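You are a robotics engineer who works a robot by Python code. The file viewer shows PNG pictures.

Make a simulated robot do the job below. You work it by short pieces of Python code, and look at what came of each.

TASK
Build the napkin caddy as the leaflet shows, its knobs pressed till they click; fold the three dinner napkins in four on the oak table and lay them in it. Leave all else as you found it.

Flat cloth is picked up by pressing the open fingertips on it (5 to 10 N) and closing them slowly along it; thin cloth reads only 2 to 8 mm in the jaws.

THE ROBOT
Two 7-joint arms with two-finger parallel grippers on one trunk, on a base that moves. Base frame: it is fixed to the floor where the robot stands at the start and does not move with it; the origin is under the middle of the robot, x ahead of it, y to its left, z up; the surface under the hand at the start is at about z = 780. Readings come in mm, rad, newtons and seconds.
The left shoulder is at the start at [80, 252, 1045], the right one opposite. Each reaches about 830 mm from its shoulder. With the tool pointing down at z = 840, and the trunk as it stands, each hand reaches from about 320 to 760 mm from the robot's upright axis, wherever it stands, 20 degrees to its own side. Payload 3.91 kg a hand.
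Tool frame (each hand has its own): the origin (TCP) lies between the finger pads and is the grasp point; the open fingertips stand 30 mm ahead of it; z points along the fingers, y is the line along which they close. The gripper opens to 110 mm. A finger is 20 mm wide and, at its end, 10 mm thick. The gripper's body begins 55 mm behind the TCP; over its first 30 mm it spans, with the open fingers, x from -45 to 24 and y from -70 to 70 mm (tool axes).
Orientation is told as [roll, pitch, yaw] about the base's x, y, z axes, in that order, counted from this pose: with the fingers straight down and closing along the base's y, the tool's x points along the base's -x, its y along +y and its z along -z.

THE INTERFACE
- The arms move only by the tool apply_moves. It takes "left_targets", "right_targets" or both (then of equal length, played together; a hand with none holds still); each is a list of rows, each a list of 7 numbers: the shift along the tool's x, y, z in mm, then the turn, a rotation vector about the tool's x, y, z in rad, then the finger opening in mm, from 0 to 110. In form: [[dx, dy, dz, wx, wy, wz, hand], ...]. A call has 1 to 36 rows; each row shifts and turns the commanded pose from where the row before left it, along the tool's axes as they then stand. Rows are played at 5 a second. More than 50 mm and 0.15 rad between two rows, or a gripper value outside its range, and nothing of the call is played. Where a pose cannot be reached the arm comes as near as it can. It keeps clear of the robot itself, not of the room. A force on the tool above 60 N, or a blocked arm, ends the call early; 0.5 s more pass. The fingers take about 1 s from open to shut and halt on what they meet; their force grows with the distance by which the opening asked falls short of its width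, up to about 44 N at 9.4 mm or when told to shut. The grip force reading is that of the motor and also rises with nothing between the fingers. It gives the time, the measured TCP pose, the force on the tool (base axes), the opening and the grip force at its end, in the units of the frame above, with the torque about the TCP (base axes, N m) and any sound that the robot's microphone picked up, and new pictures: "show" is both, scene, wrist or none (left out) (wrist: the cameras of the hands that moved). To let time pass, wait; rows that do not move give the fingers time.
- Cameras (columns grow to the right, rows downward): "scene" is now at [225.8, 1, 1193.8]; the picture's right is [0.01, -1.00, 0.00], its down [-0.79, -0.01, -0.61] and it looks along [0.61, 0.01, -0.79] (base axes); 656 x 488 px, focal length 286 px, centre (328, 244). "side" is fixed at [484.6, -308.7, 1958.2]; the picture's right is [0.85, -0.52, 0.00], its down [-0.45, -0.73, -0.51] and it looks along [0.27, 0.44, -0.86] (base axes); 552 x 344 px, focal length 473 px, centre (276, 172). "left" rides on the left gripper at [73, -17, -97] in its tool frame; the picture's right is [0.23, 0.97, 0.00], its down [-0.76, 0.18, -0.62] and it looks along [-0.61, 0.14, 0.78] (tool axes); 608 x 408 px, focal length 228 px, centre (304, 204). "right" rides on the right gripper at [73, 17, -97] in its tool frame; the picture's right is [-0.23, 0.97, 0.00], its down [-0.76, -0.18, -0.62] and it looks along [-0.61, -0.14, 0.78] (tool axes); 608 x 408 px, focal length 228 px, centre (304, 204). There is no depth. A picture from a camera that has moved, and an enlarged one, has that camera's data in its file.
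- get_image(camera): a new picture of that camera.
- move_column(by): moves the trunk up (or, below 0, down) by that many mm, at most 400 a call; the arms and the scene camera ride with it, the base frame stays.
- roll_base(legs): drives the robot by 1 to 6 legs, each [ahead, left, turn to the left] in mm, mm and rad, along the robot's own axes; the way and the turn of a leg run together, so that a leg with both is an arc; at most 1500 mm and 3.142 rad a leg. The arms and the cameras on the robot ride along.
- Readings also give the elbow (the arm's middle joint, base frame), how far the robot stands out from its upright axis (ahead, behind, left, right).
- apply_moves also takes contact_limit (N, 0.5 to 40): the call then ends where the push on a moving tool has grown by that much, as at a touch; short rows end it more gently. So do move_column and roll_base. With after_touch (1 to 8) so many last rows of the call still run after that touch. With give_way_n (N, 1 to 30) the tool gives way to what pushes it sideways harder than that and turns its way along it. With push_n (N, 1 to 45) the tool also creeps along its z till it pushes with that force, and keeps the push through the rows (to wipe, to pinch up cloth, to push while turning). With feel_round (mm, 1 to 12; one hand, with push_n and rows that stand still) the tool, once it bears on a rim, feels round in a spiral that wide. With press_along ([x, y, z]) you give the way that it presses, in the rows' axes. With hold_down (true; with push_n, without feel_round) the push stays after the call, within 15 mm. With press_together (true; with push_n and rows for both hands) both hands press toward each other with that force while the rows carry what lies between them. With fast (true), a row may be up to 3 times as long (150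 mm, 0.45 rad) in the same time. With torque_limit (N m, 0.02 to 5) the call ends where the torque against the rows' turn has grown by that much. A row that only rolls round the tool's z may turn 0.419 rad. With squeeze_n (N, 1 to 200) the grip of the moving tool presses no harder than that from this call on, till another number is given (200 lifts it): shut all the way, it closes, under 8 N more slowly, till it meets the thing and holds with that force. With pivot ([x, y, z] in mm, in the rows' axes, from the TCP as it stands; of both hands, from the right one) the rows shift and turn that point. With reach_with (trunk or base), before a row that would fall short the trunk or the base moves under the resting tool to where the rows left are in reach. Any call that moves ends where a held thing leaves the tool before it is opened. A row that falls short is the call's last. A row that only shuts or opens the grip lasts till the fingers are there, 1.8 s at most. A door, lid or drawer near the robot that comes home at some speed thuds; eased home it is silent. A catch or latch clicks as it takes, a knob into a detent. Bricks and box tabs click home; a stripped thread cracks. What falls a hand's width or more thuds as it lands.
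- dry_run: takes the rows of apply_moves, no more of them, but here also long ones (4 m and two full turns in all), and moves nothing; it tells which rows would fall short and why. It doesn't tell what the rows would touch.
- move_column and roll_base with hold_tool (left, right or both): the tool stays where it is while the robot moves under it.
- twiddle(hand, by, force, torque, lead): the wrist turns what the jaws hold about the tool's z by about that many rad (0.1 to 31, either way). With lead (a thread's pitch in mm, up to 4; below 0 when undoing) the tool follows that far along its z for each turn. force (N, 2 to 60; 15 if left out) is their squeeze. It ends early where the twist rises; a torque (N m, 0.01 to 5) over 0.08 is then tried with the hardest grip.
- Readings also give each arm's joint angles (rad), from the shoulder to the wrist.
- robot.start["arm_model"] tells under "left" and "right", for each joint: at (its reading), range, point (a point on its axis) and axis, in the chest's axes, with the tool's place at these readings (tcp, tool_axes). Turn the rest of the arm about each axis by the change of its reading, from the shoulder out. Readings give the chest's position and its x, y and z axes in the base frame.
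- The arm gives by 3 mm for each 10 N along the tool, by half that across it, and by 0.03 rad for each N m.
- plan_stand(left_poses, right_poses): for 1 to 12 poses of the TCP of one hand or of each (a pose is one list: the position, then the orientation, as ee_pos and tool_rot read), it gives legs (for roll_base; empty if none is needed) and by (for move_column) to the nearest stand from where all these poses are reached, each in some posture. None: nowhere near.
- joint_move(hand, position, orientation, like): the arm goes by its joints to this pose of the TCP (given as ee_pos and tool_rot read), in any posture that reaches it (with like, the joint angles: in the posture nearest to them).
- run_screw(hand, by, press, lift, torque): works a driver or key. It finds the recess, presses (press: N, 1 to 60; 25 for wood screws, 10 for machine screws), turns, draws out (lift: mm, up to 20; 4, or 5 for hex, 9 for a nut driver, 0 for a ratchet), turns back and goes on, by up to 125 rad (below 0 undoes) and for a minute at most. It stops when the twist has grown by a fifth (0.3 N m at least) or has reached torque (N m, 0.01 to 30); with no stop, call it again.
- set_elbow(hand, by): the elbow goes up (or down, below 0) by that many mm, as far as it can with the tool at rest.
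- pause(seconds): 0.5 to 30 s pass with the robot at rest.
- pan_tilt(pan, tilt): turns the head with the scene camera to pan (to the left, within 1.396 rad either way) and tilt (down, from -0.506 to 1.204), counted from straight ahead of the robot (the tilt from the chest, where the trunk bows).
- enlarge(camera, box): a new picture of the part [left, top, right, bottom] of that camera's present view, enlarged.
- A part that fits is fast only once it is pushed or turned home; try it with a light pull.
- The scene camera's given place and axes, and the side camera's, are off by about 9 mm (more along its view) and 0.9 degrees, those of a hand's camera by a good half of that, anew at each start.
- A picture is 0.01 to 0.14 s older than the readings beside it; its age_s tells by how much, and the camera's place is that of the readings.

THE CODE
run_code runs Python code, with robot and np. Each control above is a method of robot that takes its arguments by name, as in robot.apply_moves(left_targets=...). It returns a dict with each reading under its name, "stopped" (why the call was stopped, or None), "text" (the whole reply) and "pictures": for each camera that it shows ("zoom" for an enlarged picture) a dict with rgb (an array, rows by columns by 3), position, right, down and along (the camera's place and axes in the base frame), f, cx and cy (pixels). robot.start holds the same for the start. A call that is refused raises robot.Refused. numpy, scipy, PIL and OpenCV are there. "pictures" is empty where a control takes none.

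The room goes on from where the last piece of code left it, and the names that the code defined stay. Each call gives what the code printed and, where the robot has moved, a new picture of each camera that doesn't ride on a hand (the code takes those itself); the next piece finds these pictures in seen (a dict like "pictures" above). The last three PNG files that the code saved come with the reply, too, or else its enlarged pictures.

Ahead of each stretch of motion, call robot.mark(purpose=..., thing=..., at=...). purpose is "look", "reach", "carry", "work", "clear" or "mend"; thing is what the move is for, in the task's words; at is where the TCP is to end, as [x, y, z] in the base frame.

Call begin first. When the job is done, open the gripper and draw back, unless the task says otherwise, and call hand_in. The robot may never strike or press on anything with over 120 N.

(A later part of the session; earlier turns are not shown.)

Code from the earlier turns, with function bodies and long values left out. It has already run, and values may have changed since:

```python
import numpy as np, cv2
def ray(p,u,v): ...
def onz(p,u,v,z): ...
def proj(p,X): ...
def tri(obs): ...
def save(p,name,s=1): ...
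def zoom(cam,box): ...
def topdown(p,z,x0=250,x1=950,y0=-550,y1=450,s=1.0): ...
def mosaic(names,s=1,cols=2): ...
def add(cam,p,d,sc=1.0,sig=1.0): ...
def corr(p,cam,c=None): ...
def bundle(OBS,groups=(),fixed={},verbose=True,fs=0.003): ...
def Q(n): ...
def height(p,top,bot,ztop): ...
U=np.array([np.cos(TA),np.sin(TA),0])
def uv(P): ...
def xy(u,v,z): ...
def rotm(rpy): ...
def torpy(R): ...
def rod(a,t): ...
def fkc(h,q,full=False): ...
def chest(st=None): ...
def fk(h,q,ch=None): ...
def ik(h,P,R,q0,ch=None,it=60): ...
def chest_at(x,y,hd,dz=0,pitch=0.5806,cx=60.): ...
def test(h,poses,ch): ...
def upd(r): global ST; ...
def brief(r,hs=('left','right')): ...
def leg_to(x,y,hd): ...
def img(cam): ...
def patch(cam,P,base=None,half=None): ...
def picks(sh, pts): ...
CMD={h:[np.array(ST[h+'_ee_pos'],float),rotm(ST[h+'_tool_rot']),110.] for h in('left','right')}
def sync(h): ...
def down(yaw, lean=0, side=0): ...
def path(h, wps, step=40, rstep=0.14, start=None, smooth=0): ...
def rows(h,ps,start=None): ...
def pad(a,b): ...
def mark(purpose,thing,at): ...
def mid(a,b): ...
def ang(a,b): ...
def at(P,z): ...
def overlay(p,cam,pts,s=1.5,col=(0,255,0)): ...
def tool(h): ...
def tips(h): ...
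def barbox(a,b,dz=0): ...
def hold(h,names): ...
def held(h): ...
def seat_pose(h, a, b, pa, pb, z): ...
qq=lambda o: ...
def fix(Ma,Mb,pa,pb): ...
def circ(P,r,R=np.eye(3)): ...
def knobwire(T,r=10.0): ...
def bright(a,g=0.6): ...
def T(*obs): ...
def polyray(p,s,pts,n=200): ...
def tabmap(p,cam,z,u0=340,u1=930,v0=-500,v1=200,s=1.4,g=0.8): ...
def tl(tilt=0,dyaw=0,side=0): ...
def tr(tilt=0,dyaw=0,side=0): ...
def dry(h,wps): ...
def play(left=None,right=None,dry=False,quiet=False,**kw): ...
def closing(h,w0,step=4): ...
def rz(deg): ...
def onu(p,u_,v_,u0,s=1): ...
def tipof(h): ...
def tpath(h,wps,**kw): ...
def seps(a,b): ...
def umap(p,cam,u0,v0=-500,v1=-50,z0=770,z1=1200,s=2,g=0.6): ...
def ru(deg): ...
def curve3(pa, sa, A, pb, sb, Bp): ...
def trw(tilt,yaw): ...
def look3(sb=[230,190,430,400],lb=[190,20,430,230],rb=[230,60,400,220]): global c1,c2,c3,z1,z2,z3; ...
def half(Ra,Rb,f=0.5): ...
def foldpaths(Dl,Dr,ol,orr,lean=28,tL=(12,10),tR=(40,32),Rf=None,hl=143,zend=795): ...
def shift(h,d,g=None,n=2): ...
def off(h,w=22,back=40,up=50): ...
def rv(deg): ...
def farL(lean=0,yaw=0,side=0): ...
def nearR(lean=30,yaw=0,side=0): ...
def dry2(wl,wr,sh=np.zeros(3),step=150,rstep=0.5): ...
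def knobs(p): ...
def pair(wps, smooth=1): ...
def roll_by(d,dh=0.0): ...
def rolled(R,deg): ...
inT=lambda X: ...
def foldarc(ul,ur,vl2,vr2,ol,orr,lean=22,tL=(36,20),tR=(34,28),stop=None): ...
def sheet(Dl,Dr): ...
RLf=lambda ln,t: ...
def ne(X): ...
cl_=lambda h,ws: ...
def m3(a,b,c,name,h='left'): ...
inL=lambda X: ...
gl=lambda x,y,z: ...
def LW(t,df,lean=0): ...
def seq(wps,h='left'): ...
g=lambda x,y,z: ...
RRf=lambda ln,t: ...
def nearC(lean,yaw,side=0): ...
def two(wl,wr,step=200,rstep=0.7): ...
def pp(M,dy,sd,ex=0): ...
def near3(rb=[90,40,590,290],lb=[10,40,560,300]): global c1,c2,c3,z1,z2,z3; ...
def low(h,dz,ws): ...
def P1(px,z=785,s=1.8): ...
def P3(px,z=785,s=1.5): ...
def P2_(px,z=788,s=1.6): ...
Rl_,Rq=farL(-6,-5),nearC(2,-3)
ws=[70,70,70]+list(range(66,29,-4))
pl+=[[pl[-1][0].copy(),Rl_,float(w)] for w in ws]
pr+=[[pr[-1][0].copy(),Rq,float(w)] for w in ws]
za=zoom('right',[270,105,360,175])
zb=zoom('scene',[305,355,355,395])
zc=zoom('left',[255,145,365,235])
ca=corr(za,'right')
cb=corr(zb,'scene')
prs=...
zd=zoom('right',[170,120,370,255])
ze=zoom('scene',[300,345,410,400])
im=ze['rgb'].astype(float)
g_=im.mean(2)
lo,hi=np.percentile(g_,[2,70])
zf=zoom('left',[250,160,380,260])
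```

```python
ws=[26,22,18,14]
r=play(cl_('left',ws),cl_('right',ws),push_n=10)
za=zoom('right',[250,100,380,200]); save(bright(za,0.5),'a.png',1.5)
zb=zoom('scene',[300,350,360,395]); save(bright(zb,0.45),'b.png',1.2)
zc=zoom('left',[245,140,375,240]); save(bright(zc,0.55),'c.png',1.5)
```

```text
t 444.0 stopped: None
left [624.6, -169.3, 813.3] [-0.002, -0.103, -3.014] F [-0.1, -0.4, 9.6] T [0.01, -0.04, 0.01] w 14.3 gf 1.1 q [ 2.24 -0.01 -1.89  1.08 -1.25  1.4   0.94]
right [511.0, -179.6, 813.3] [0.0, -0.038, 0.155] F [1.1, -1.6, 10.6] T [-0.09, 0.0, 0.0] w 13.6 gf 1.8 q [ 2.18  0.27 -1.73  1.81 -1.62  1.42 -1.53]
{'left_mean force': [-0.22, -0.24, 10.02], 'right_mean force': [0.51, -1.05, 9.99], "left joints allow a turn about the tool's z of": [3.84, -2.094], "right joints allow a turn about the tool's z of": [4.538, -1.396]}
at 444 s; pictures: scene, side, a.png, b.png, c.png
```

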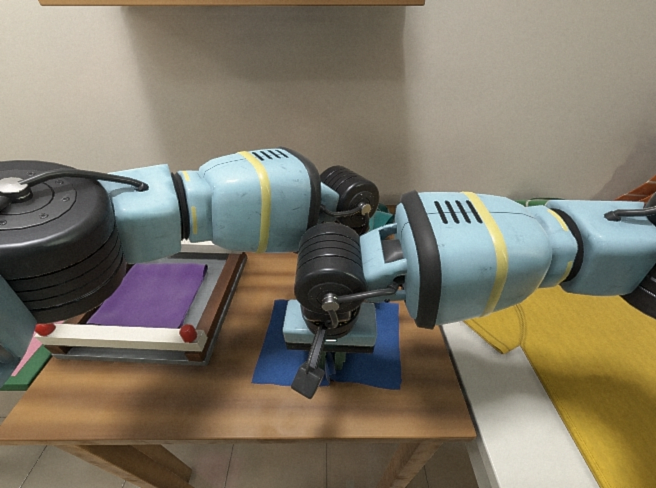

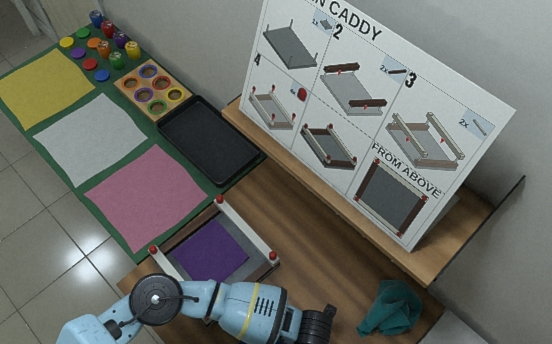

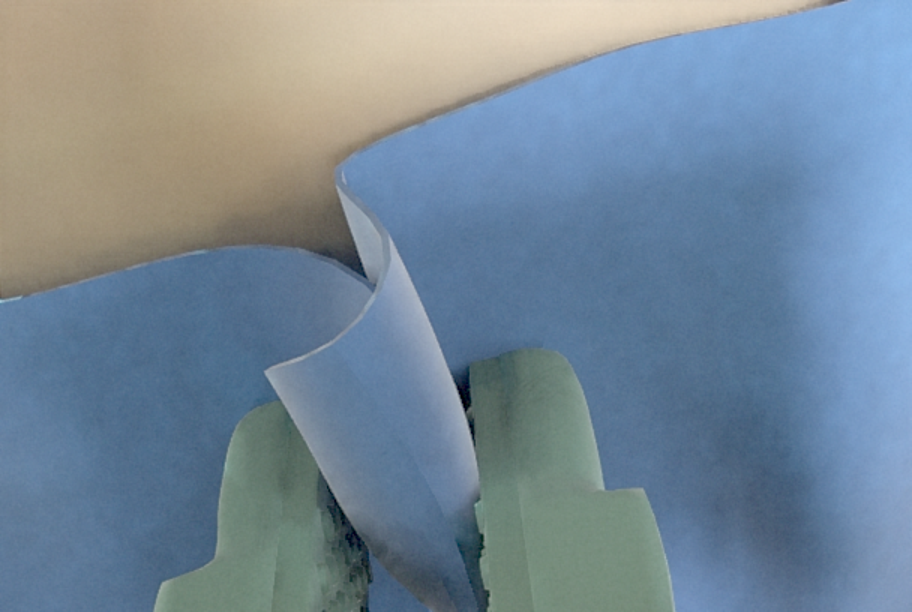

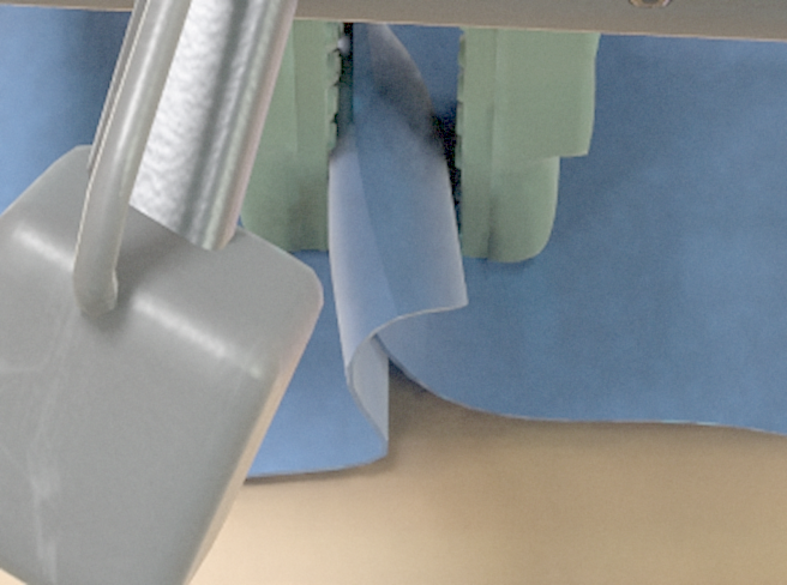

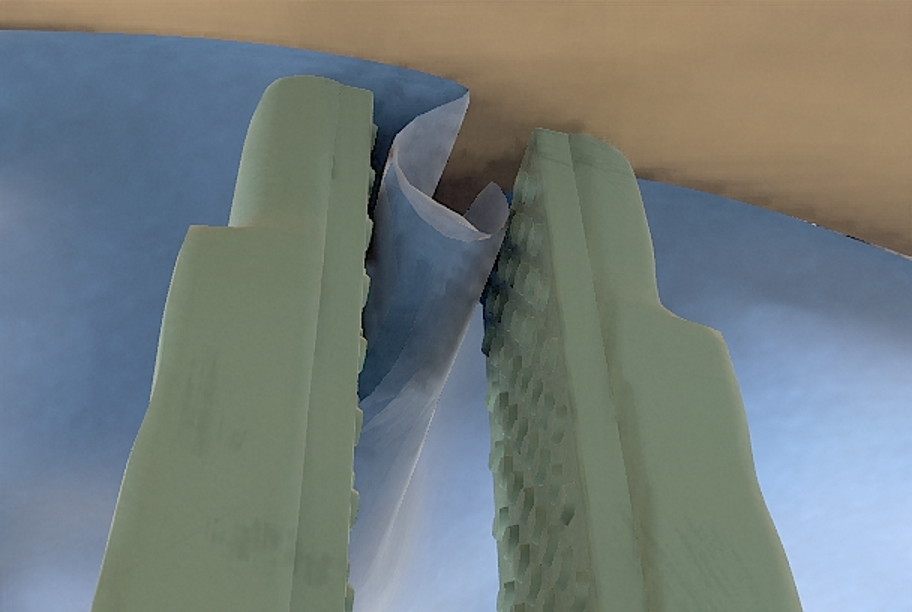

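```python
ws=[0,0,0]
r=play(cl_('left',ws),cl_('right',ws),push_n=10)
mark('work','blue napkin',CMD['right'][0]+[0,0,28])
r=play(path('left',[shift('left',np.array([0,0,22.]),0,3)]),path('right',[shift('right',np.array([0,0,30.]),0,3)]))
za=zoom('right',[210,90,410,225]); save(bright(za,0.5),'a.png',1.6)
zb=zoom('scene',[280,335,380,405]); save(bright(zb,0.45),'b.png',1.4)
zc=zoom('left',[200,110,420,260]); save(bright(zc,0.55),'c.png',1.5)
```

```text
t 449.9 stopped: None
left [624.6, -169.4, 813.4] [-0.005, -0.103, -3.016] F [-1.1, 0.9, 12.0] T [0.04, -0.01, 0.01] w 4.8 gf 7.7 q [ 2.24 -0.02 -1.89  1.08 -1.25  1.4   0.94]
right [511.3, -179.5, 813.3] [-0.002, -0.033, 0.155] F [0.8, -1.4, 9.4] T [-0.07, -0.03, -0.01] w 2.7 gf 44.1 q [ 2.17  0.27 -1.73  1.81 -1.62  1.42 -1.54]
{'left_mean force': [-0.82, 0.76, 9.75], 'right_mean force': [0.64, -1.42, 10.28], "left joints allow a turn about the tool's z of": [3.84, -2.094], "right joints allow a turn about the tool's z of": [4.538, -1.396]}
t 451.1 stopped: None
left [623.8, -169.5, 830.5] [-0.005, -0.107, -3.018] F [-0.3, -0.1, -0.2] T [0.01, 0.01, 0.01] w 2.7 gf 44.2 q [ 2.27 -0.01 -1.88  1.09 -1.24  1.42  0.94]
right [511.4, -179.5, 839.2] [-0.002, -0.03, 0.157] F [0.3, 0.1, 0.1] T [0.0, 0.01, -0.01] w 2.7 gf 44.7 q [ 2.21  0.27 -1.69  1.82 -1.57  1.46 -1.54]
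{"left joints allow a turn about the tool's z of": [3.84, -2.094], "right joints allow a turn about the tool's z of": [4.538, -1.396]}
at 451 s; pictures: scene, side, a.png, b.png, c.png
```

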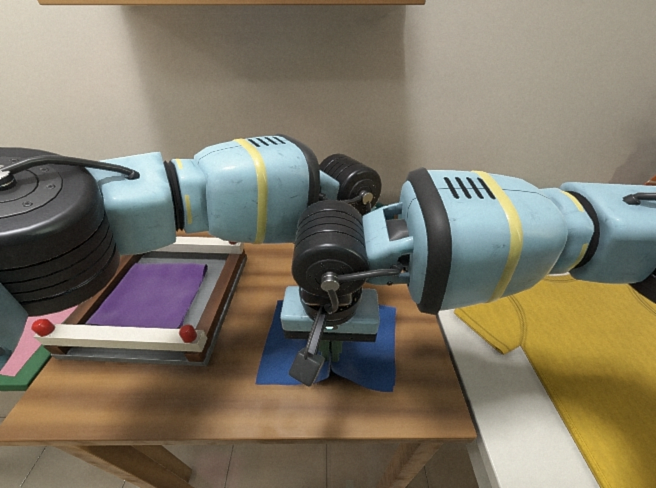

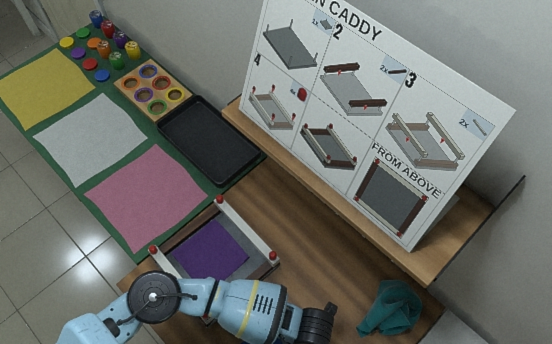

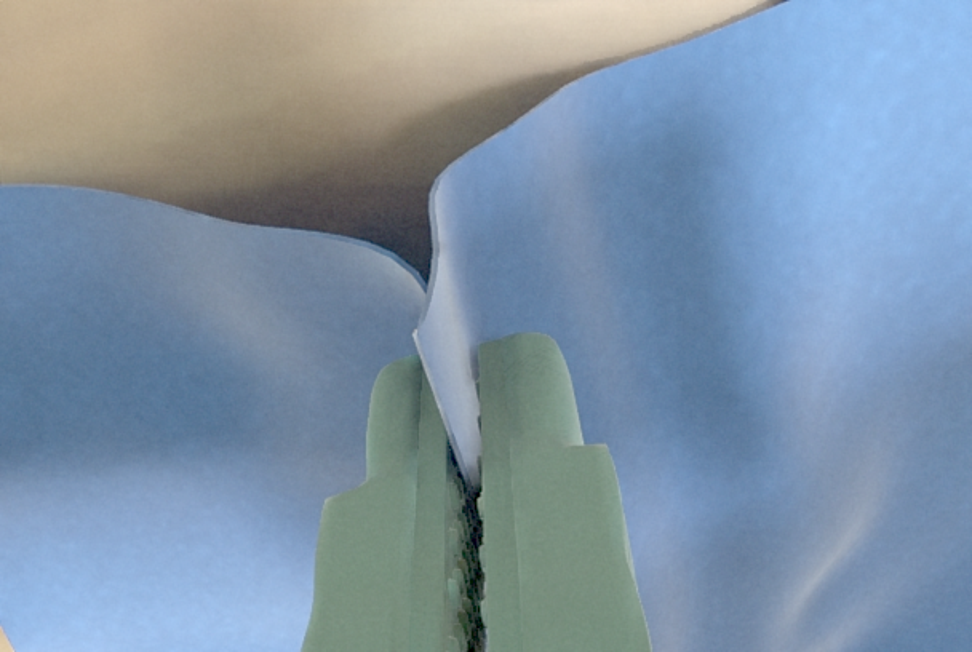

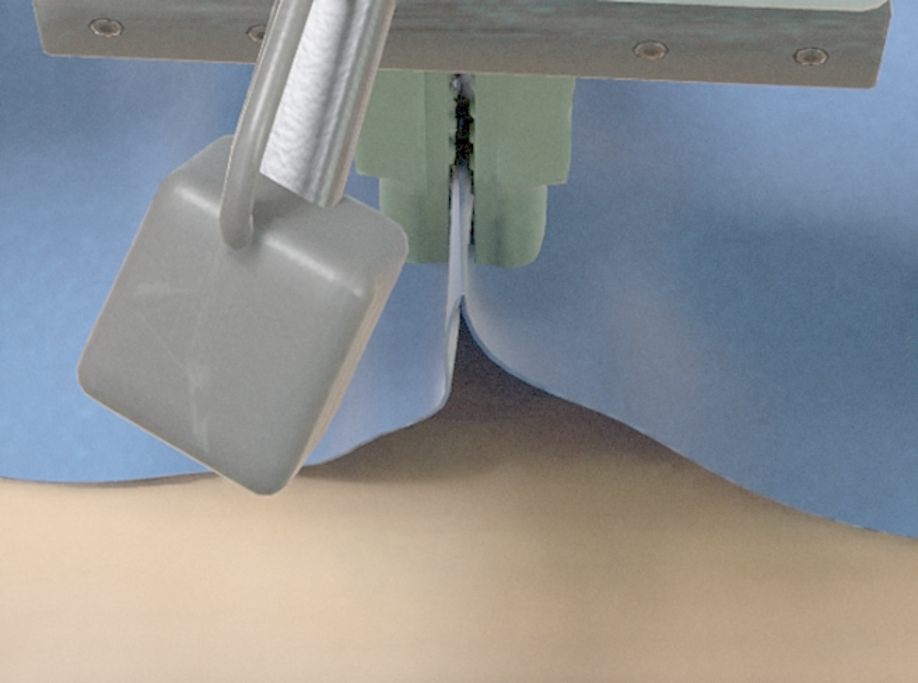

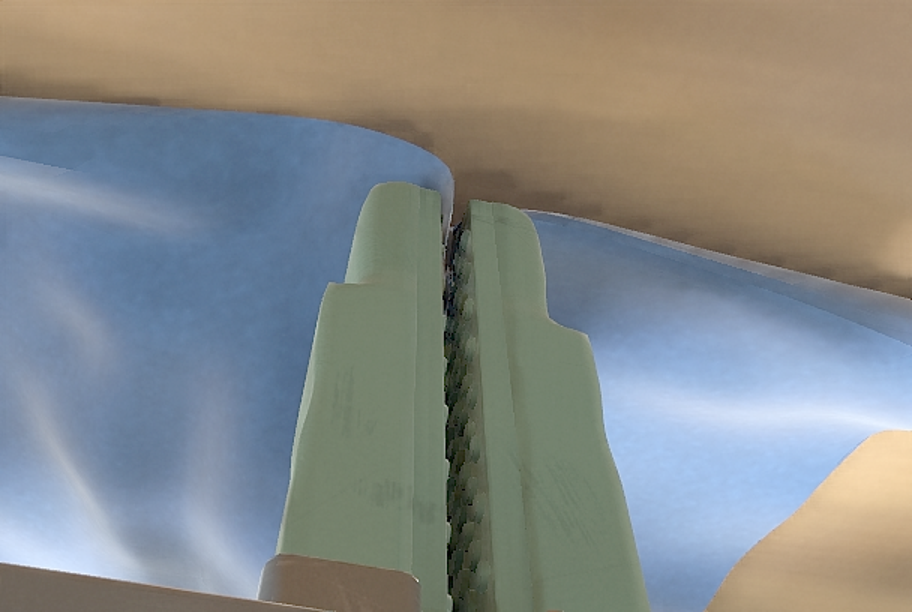

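```python
za=zoom('right',[260,115,330,170]); save(bright(za,0.45),'a.png',1.5)
zb=zoom('scene',[315,360,355,392]); save(bright(zb,0.4),'b.png',1.2)
zc=zoom('scene',[230,280,430,420]); save(bright(zc,0.5),'c.png',1.5)
print(uv(tipof('left')),uv(tipof('right')))
```

```text
[ 571.831 -296.793  805.564] [ 463.113 -283.148  813.318]
at 451 s; pictures: a.png, b.png, c.png
```

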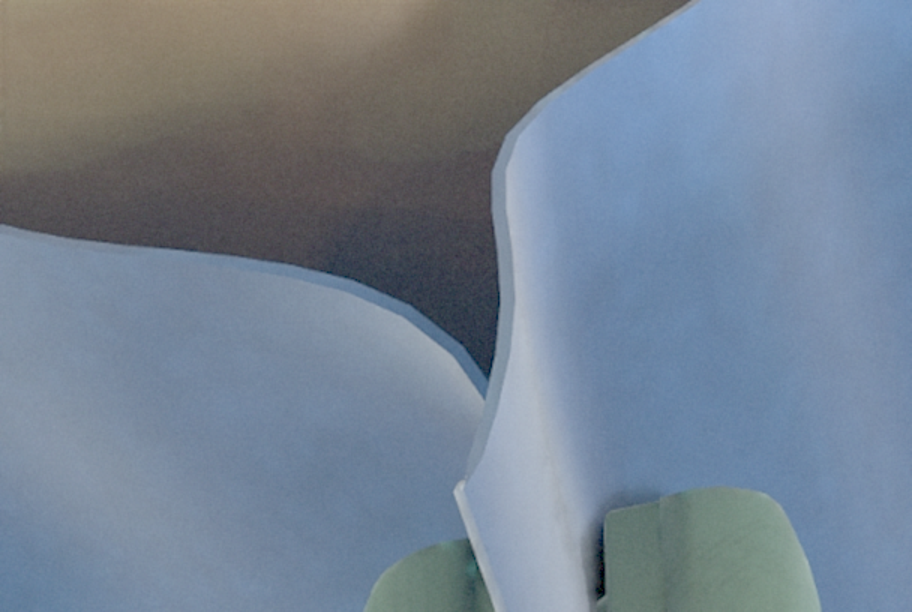

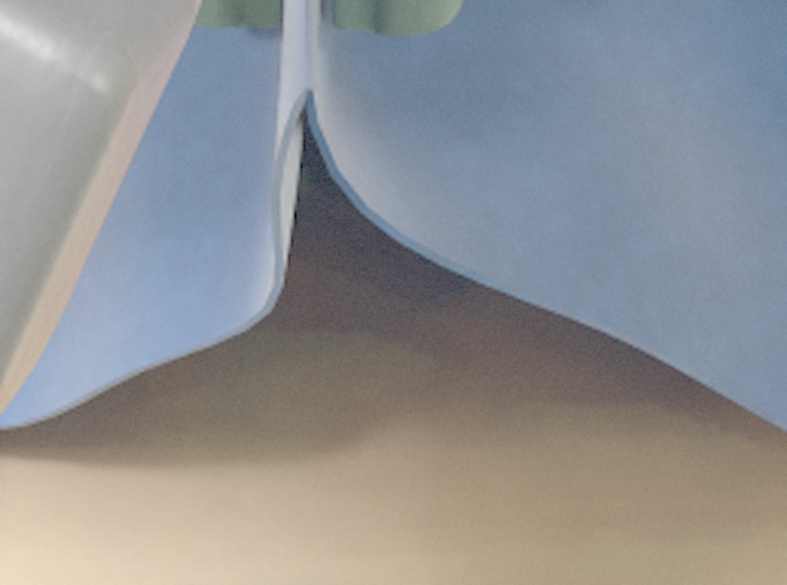

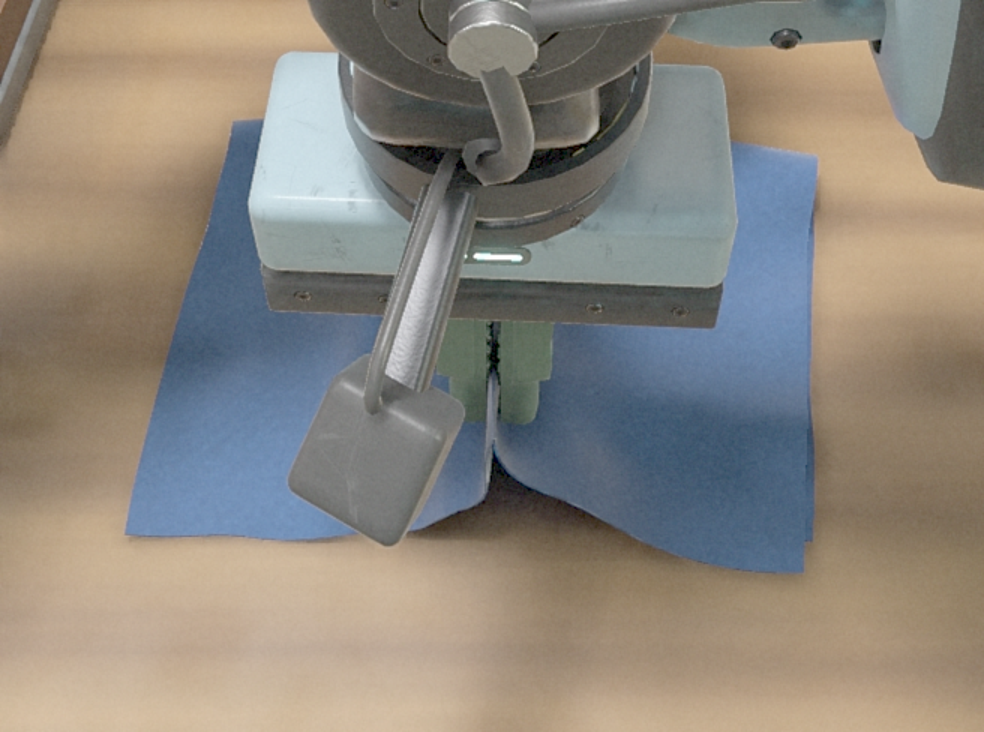

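```python
s=robot.get_image(camera='scene')['pictures']['scene']; cs=corr(s,'scene')
print('knobs',knobs(s).round(0).tolist())
zp=zoom('side',[140,190,290,300]); cp=corr(zp,'side'); save(bright(zp,0.6),'a.png',1.3)
zq=zoom('scene',[30,230,250,370]); cq=corr(zq,'scene'); save(bright(zq,0.6),'b.png',1.3)
def pair2(wps,smooth=1):
    # wps: (mid-tip, yaw change, side lean, extra lean far, extra lean near, rows)
    a,b=tipof('left'),tipof('right'); m=(a+b)/2; Ra,Rb=CMD['left'][1],CMD['right'][1]; wl=[];wr=[]
    ha=(a-m)*[1,1,0]; hb=(b-m)*[1,1,0]
    for M,dy,sd,lf,ln,n in wps:
        Rz=rz(dy); wl.append((M+Rz@ha,Rz@rv(sd)@ru(lf)@Ra,0,-n)); wr.append((M+Rz@hb,Rz@rv(sd)@ru(ln)@Rb,0,-n))
    return tpath('left',wl,smooth=smooth),tpath('right',wr,smooth=smooth)
m0=(tipof('left')+tipof('right'))/2; print(uv(m0))
for lf,ln in ((0,0),(3,6),(6,12)):
    pl,pr=pair2([(xy(535,-296,905),1.5,0,lf,ln,3),(xy(594,-318,912),4,0,lf,ln,3),(xy(594,-298,878),4,0,lf,ln,2),(xy(594,-200,802),4,-8,lf,ln,6)])
    print(lf,ln); play(pl,pr,dry=True)
```

```text
knobs [[484.0, 135.0, 852.0], [474.0, -77.0, 852.0]]
[ 517.472 -289.97   809.441]
0 0
14 rows left hand would fall short: row 6 (row 6: joint 2 at its end (1 is at the shoulder); short by 13.0 mm and 0.017 rad; another posture of the arm reaches the last pose; with reach_with the robot looks for a place from which the rows are in reach)
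3 6
14 rows left hand would fall short: row 5, 6 (row 5: the arm would meet the robot's body; short by 10.0 mm and 0.0 rad; another posture of the arm reaches the last pose; with reach_with the robot looks for a place from which the rows are in reach)
right hand would fall short: row 6 (row 6: the arm would meet the other arm; short by 9.0 mm and 0.0 rad; the last pose is in reach with the trunk moved by 50.0 mm; with reach_with the robot looks for a place from which the rows are in reach)
6 12
14 rows left hand would fall short: row 6 (row 6: the arm would meet the robot's body; short by 15.0 mm and 0.017 rad; another posture of the arm reaches the last pose; with reach_with the robot looks for a place from which the rows are in reach)
at 451 s; pictures: scene, side, a.png, b.png
```

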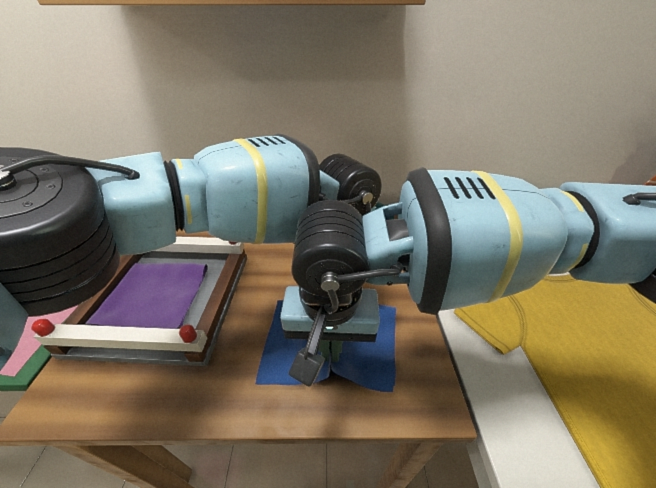

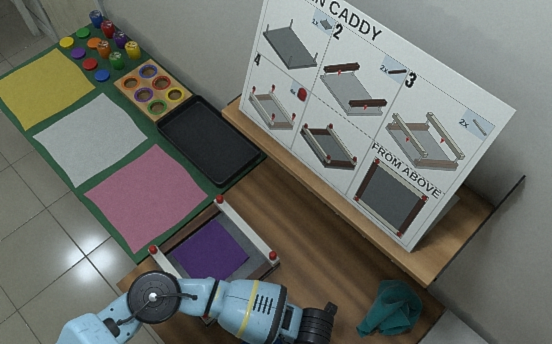

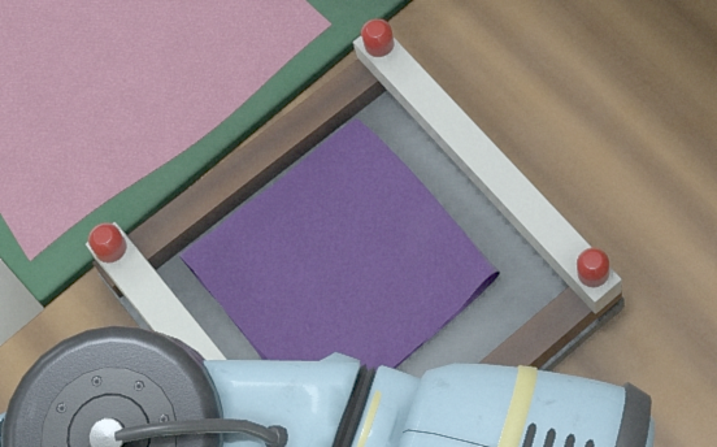

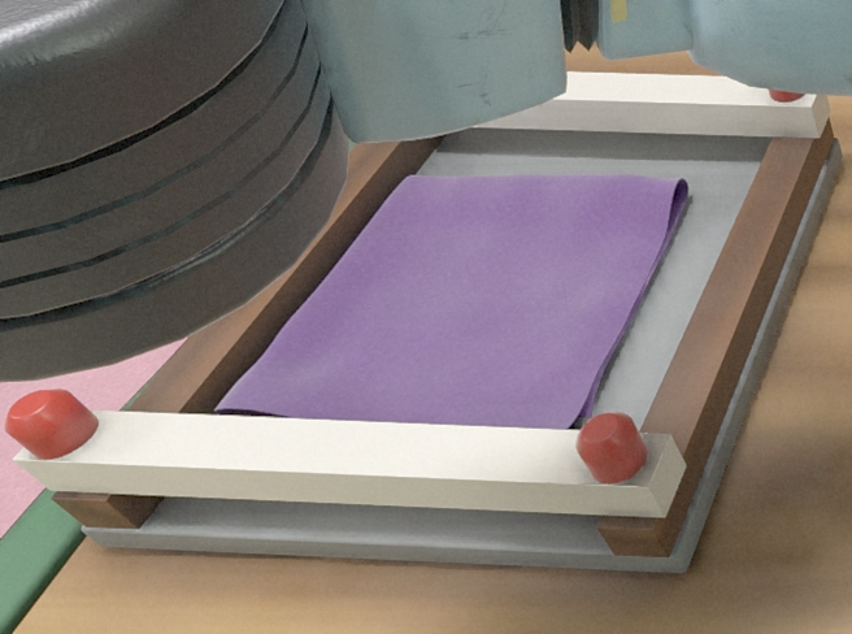

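```python
for p in [(408,177),(685,180),(218,409),(580,425)]: print(uv(onz(cq,p[0]/1.3,p[1]/1.3,804)).round(0))
for lf,ln,v0_,uu in ((0,0,-296,590),(0,3,-290,590),(3,9,-292,592),(0,0,-285,592)):
    pl,pr=pair2([(xy(535,-291,903),1.5,0,lf,ln,3),(xy(uu,v0_,908),4,0,lf,ln,2),(xy(uu,v0_+14,882),4,0,lf,ln,2),(xy(uu,-180,802),4,-8,lf,ln,6)])
    print(lf,ln,v0_); play(pl,pr,dry=True)
```

```text
[662. 114. 804.]
[660. -31. 804.]
[522. 123. 804.]
[515. -34. 804.]
0 0 -296
13 rows left hand would fall short: row 5 (row 5: the arm would meet the robot's body; short by 12.0 mm and 0.017 rad; another posture of the arm reaches the last pose; with reach_with the robot looks for a place from which the rows are in reach)
right hand would fall short: row 4, 5 (row 4: the arm would meet the other arm; short by 15.0 mm and 0.017 rad; the last pose is in reach with the trunk moved by 50.0 mm; with reach_with the robot looks for a place from which the rows are in reach)
0 3 -290
13 rows left hand would fall short: row 5 (row 5: the arm would meet the robot's body; short by 11.0 mm and 0.017 rad; another posture of the arm reaches the last pose; with reach_with the robot looks for a place from which the rows are in reach)
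right hand would fall short: row 5, 6 (row 5: the arm would meet the other arm; short by 19.0 mm and 0.017 rad; the last pose is in reach with the trunk moved by 50.0 mm; with reach_with the robot looks for a place from which the rows are in reach)
3 9 -292
13 rows right hand would fall short: row 6 (row 6: the arm would meet the other arm; short by 9.0 mm and 0.0 rad; the last pose is in reach with the trunk moved by 50.0 mm; with reach_with the robot looks for a place from which the rows are in reach)
0 0 -285
13 rows left hand would fall short: row 5, 6 (row 5: the arm would meet the robot's body; short by 7.0 mm and 0.0 rad; another posture of the arm reaches the last pose; with reach_with the robot looks for a place from which the rows are in reach)
right hand would fall short: row 4, 5 (row 4: the arm would meet the other arm; short by 17.0 mm and 0.017 rad; the last pose is in reach with the trunk moved by 50.0 mm; with reach_with the robot looks for a place from which the rows are in reach)
at 451 s; pictures: scene, side
```

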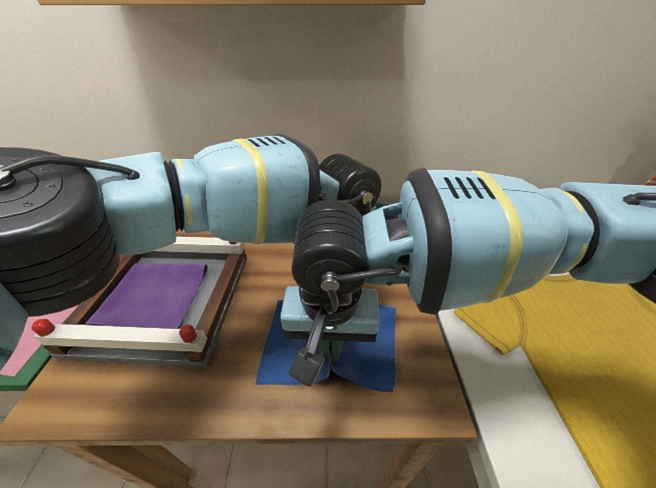

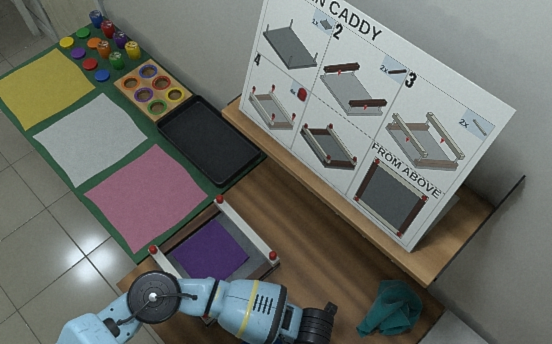

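```python
for lf,ln,v0_,uu in ((4,12,-294,594),(6,12,-294,594),(6,14,-298,596),(3,12,-294,594)):
    pl,pr=pair2([(xy(535,-291,900),1.5,0,lf*.7,ln*.7,3),(xy(uu,v0_,906),4,0,lf,ln,2),(xy(uu,v0_+14,880),4,0,lf,ln,2),(xy(uu,-182,802),4,-8,lf,ln,6)])
    print(lf,ln,v0_); play(pl,pr,dry=True)
```

```text
4 12 -294
13 rows every row is in reach
6 12 -294
13 rows every row is in reach
6 14 -298
13 rows every row is in reach
3 12 -294
13 rows left hand would fall short: row 6 (row 6: the arm would meet the robot's body; short by 6.0 mm and 0.0 rad; another posture of the arm reaches the last pose; with reach_with the robot looks for a place from which the rows are in reach)
at 451 s; pictures: scene, side
```

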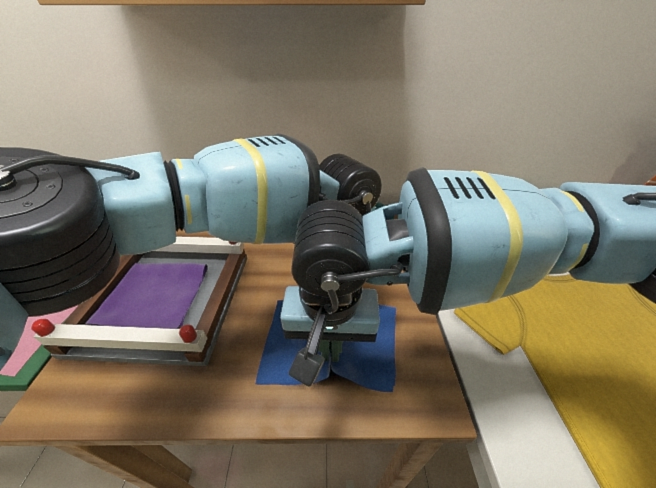

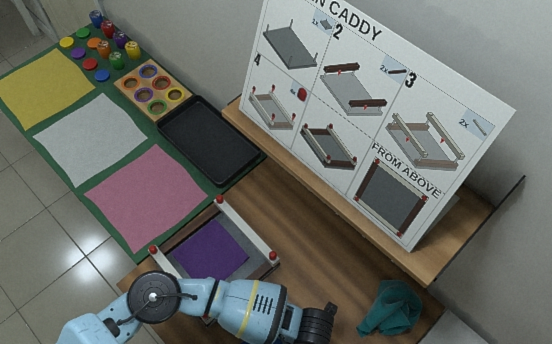

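```python
def pair2(wps,smooth=1,sq=0):
    a,b=tipof('left'),tipof('right'); m=(a+b)/2; Ra,Rb=CMD['left'][1],CMD['right'][1]; wl=[];wr=[]
    ha=(a-m)*[1,1,0]; k=1-sq/2/np.linalg.norm(ha); ha=ha*k; hb=-ha
    for M,dy,sd,lf,ln,n in wps:
        Rz=rz(dy); wl.append((M+Rz@ha,Rz@rv(sd)@ru(lf)@Ra,0,-n)); wr.append((M+Rz@hb,Rz@rv(sd)@ru(ln)@Rb,0,-n))
    return tpath('left',wl,smooth=smooth),tpath('right',wr,smooth=smooth)
lf,ln=5,12
pl,pr=pair2([(xy(525,-290,905),1,0,lf*.7,ln*.7,4),(xy(596,-293,910),4,0,lf,ln,4),(xy(596,-280,880),4,0,lf,ln,2),(xy(596,-182,802),4,-8,lf,ln,6)],sq=2)
r=play(pl,pr,dry=True)
if 'every row' in r['text']:
    pl,pr=pair2([(xy(525,-290,905),1,0,lf*.7,ln*.7,4),(xy(596,-293,910),4,0,lf,ln,4)],sq=2)
    mark('work','blue napkin',pr[-1][0])
    r=play(pl,pr)
    za=zoom('right',[130,40,490,290]); save(bright(za,0.5),'a.png',1.6)
    zb=zoom('scene',[250,230,410,350]); save(bright(zb,0.45),'b.png',1.4)
    zc=zoom('left',[130,60,490,290]); save(bright(zc,0.55),'c.png',1.5)
```

```text
16 rows every row is in reach
t 453.1 stopped: None
left [690.4, -154.6, 932.8] [-0.012, -0.024, -2.951] F [0.1, 0.1, -0.1] T [-0.01, 0.0, 0.0] w 2.7 gf 44.1 q [ 2.36 -0.18 -1.81  0.61 -1.22  1.61  0.74]
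right [585.5, -171.7, 934.4] [0.009, -0.241, 0.225] F [0.1, 0.1, -0.2] T [-0.01, 0.02, -0.02] w 2.7 gf 43.4 q [ 2.37  0.29 -1.62  1.69 -1.6   1.51 -1.74]
{'left hand out of reach, approached as far as the arm can': "row 8 (row 8: the arm would meet the robot's body; short by 8.0 mm and 0.0 rad)", "left joints allow a turn about the tool's z of": [3.665, -0.524], "right joints allow a turn about the tool's z of": [1.571, -1.222]}
at 454 s; pictures: scene, side, a.png, b.png, c.png
```

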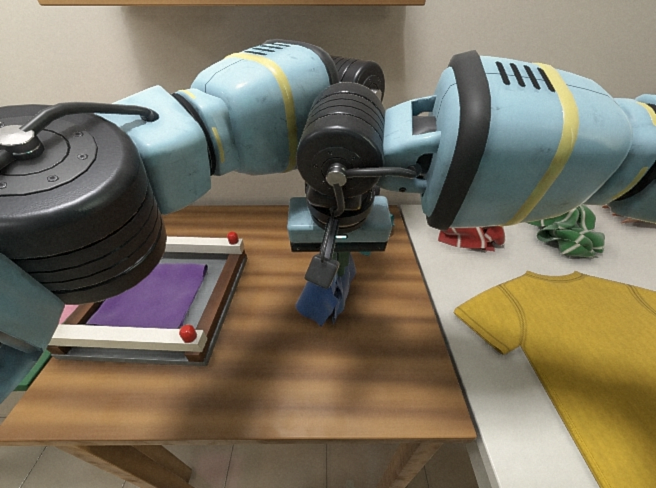

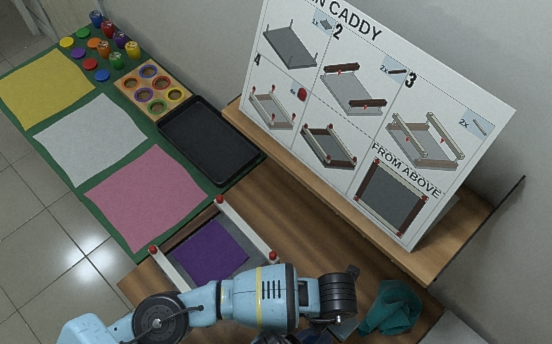

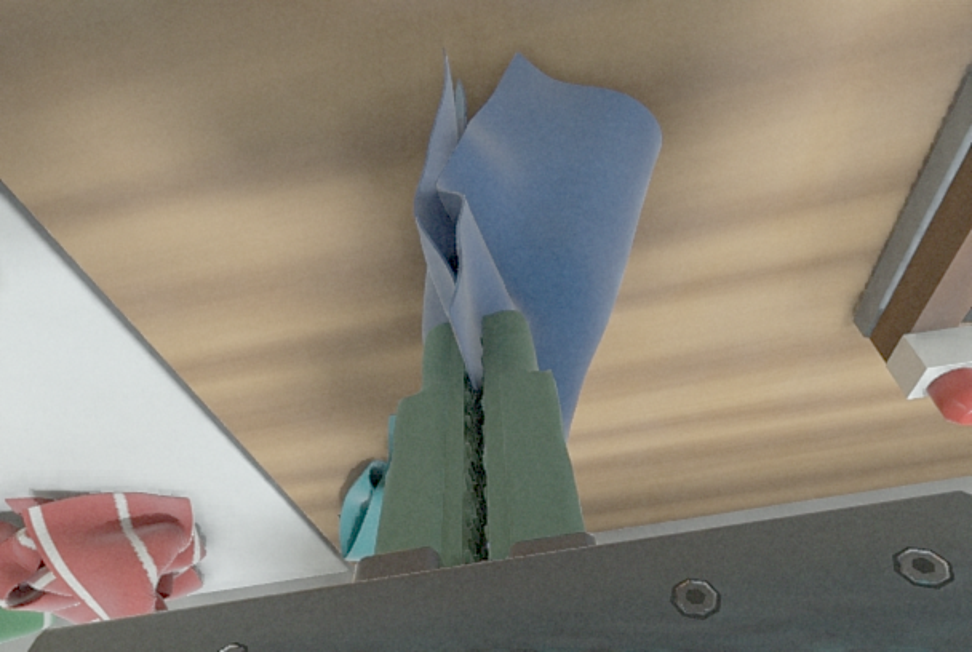

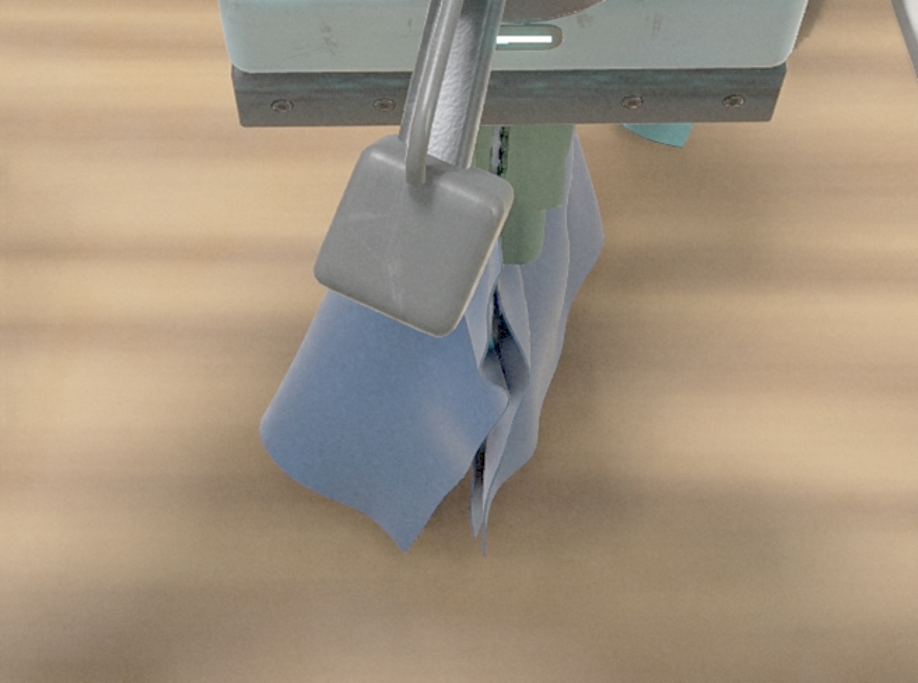

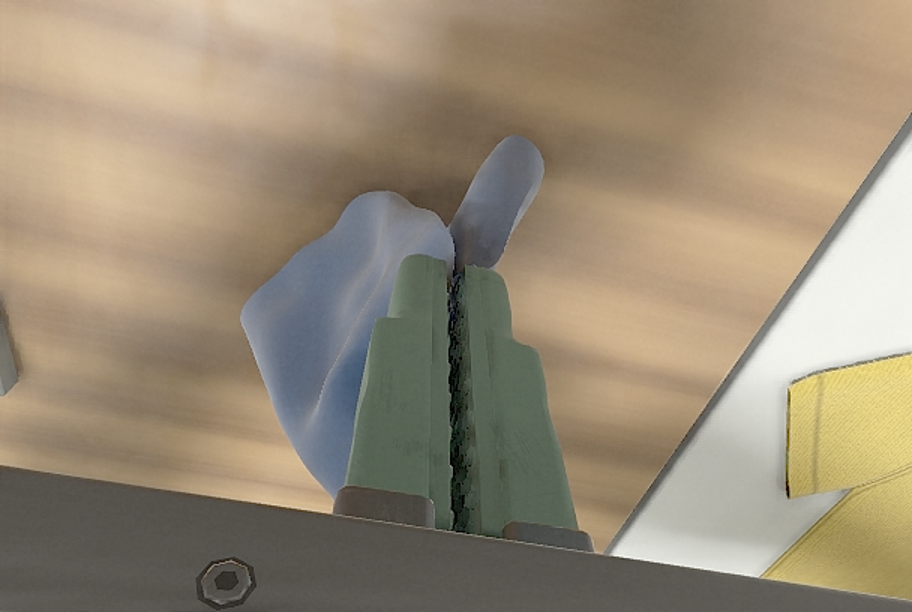

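```python
r=upd(robot.pause(seconds=2))
for h in ('left','right'):
    P,R=tool(h); print(h,uv(P+30*R[:,2]).round(1),uv(tipof(h)).round(1))
za=zoom('right',[200,40,440,240]); save(bright(za,0.5),'a.png',1.6); ca=corr(za,'right')
zb=zoom('scene',[280,245,380,335]); save(bright(zb,0.45),'b.png',1.5); cb=corr(zb,'scene')
zc=zoom('left',[190,80,390,260]); save(bright(zc,0.55),'c.png',1.5); cc=corr(zc,'left')
zd=zoom('side',[270,290,400,344]); save(bright(zd,0.55),'d.png',1.5)
```

```text
left [ 641.6 -296.3  902.9] [ 649.7 -296.   910. ]
right [ 543.  -291.   905.3] [ 542.3 -290.   910. ]
at 456 s; pictures: scene, side, b.png, c.png, d.png
```

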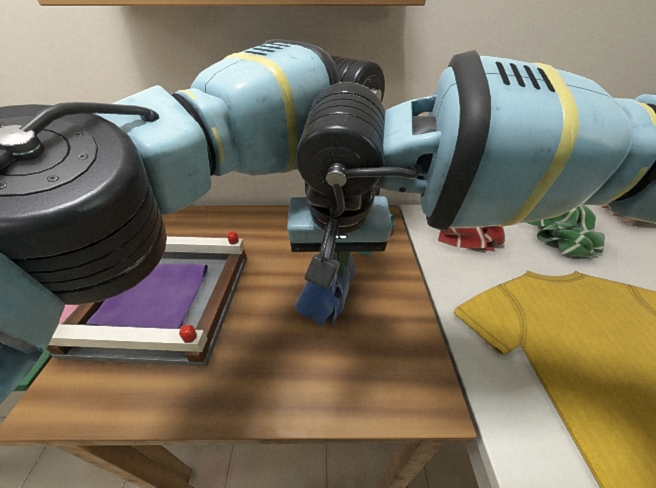

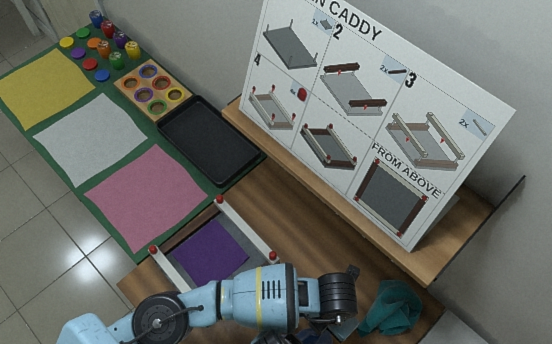

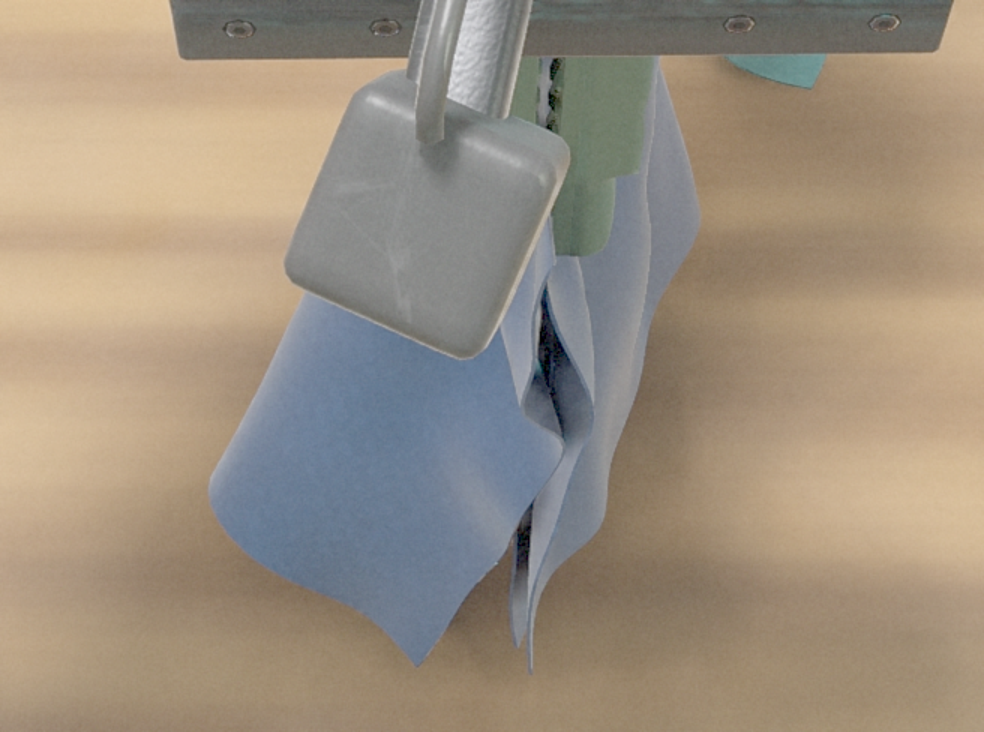

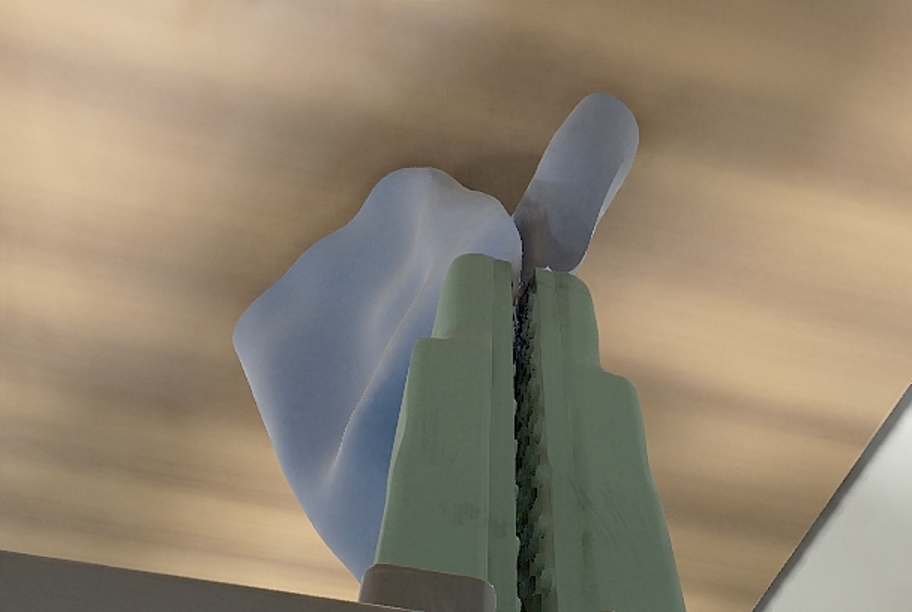

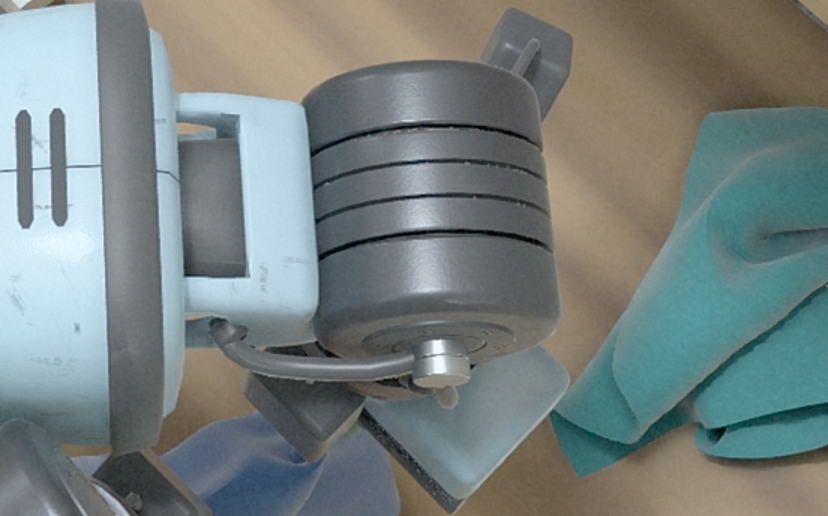

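View a.png

```text
The path a.png is not an absolute path, it should start with `/`. Maybe you meant /a.png?
```

```python
RF0,RN0=farL(-6,-5),nearC(2,-3)     # as pinched; ridge line then at -7.2 deg, tips 109.5 apart
def pairA(wps,smooth=1,sep=109.5,y0=-7.2):
    # wps: (mid-tip, ridge yaw, side lean, extra lean far, extra lean near, rows)
    wl=[];wr=[]
    for M,yy,sd,lf,ln,n in wps:
        s_=sep-0.25*(ln-lf); ha=rz(yy)@U*s_/2; Rz=rz(yy-y0)
        wl.append((M+ha,Rz@rv(sd)@ru(lf)@RF0,0,-n)); wr.append((M-ha,Rz@rv(sd)@ru(ln)@RN0,0,-n))
    return tpath('left',wl,smooth=smooth),tpath('right',wr,smooth=smooth)
for uu,lf,ln in ((560,0,0),(560,0,3),(570,0,3),(575,2,6),(550,0,0)):
    pl,pr=pairA([(xy(uu,-293,908),-3,0,lf,ln,3),(xy(uu,-280,880),-3,0,lf,ln,2),(xy(uu,-178,802),-3,-8,lf,ln,6),(xy(594,-170,860),-3,-8,lf,ln,3)])
    print(uu,lf,ln); play(pl,pr,dry=True)
```

```text
560 0 0
14 rows right hand would fall short: row 2 (row 2: the arm would meet the other arm; short by 8.0 mm and 0.052 rad; the last pose is in reach with the trunk moved by 50.0 mm; with reach_with the robot looks for a place from which the rows are in reach)
560 0 3
14 rows right hand would fall short: row 13, 14 (row 13: the arm would meet the other arm; short by 4.0 mm and 0.0 rad; the last pose is in reach with the trunk moved by 50.0 mm; with reach_with the robot looks for a place from which the rows are in reach)
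570 0 3
14 rows right hand would fall short: row 2 (row 2: the arm would meet the other arm; short by 4.0 mm and 0.035 rad; the last pose is in reach with the trunk moved by 50.0 mm; with reach_with the robot looks for a place from which the rows are in reach)
575 2 6
14 rows every row is in reach
550 0 0
14 rows right hand would fall short: row 12, 13, 14 (row 12: the arm would meet the other arm; short by 3.0 mm and 0.0 rad; the last pose is in reach with the trunk moved by 50.0 mm; with reach_with the robot looks for a place from which the rows are in reach)
at 456 s; pictures: scene, side
```

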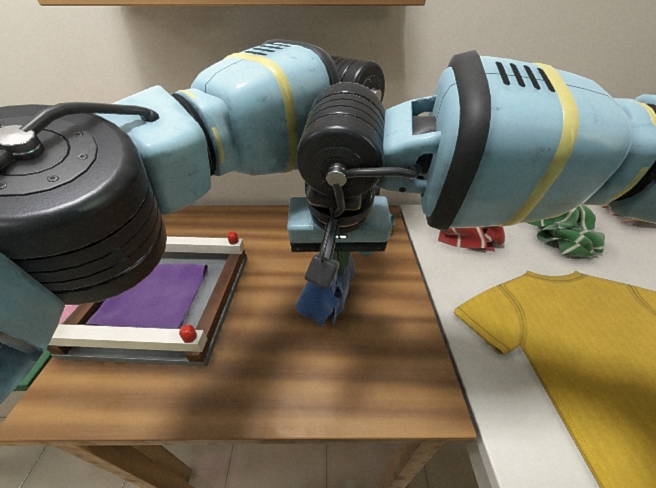

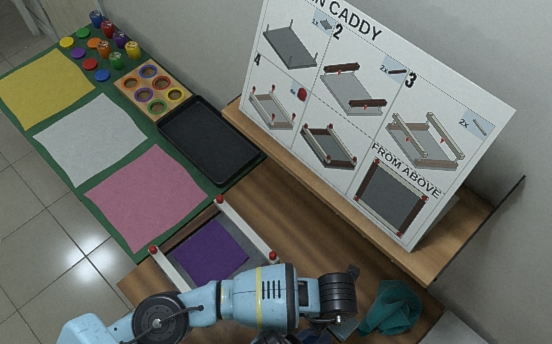

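```python
print(robot.dry_run(left_targets=[[0,0,0,0,0,0,0]],right_targets=[[0,0,0,0,0,0,0]])['text'])
R=tool('left')[1]
for k in (4,8,12): print(k,robot.dry_run(left_targets=[list(R.T@(U*k))+[0,0,0,0]])['text'][:200])
```

```text
every row is in reach
4 every row is in reach
8 left hand would fall short: row 1 (row 1: the arm would meet the robot's body; short by 7.0 mm and 0.0 rad; no clear posture reaches the last pose from here; it does with the base 71.0 mm ahead and -7
12 left hand would fall short: row 1 (row 1: the arm would meet the robot's body; short by 12.0 mm and 0.0 rad; no clear posture reaches the last pose from here; it does with the base 71.0 mm ahead and -
at 456 s; pictures: scene, side
```

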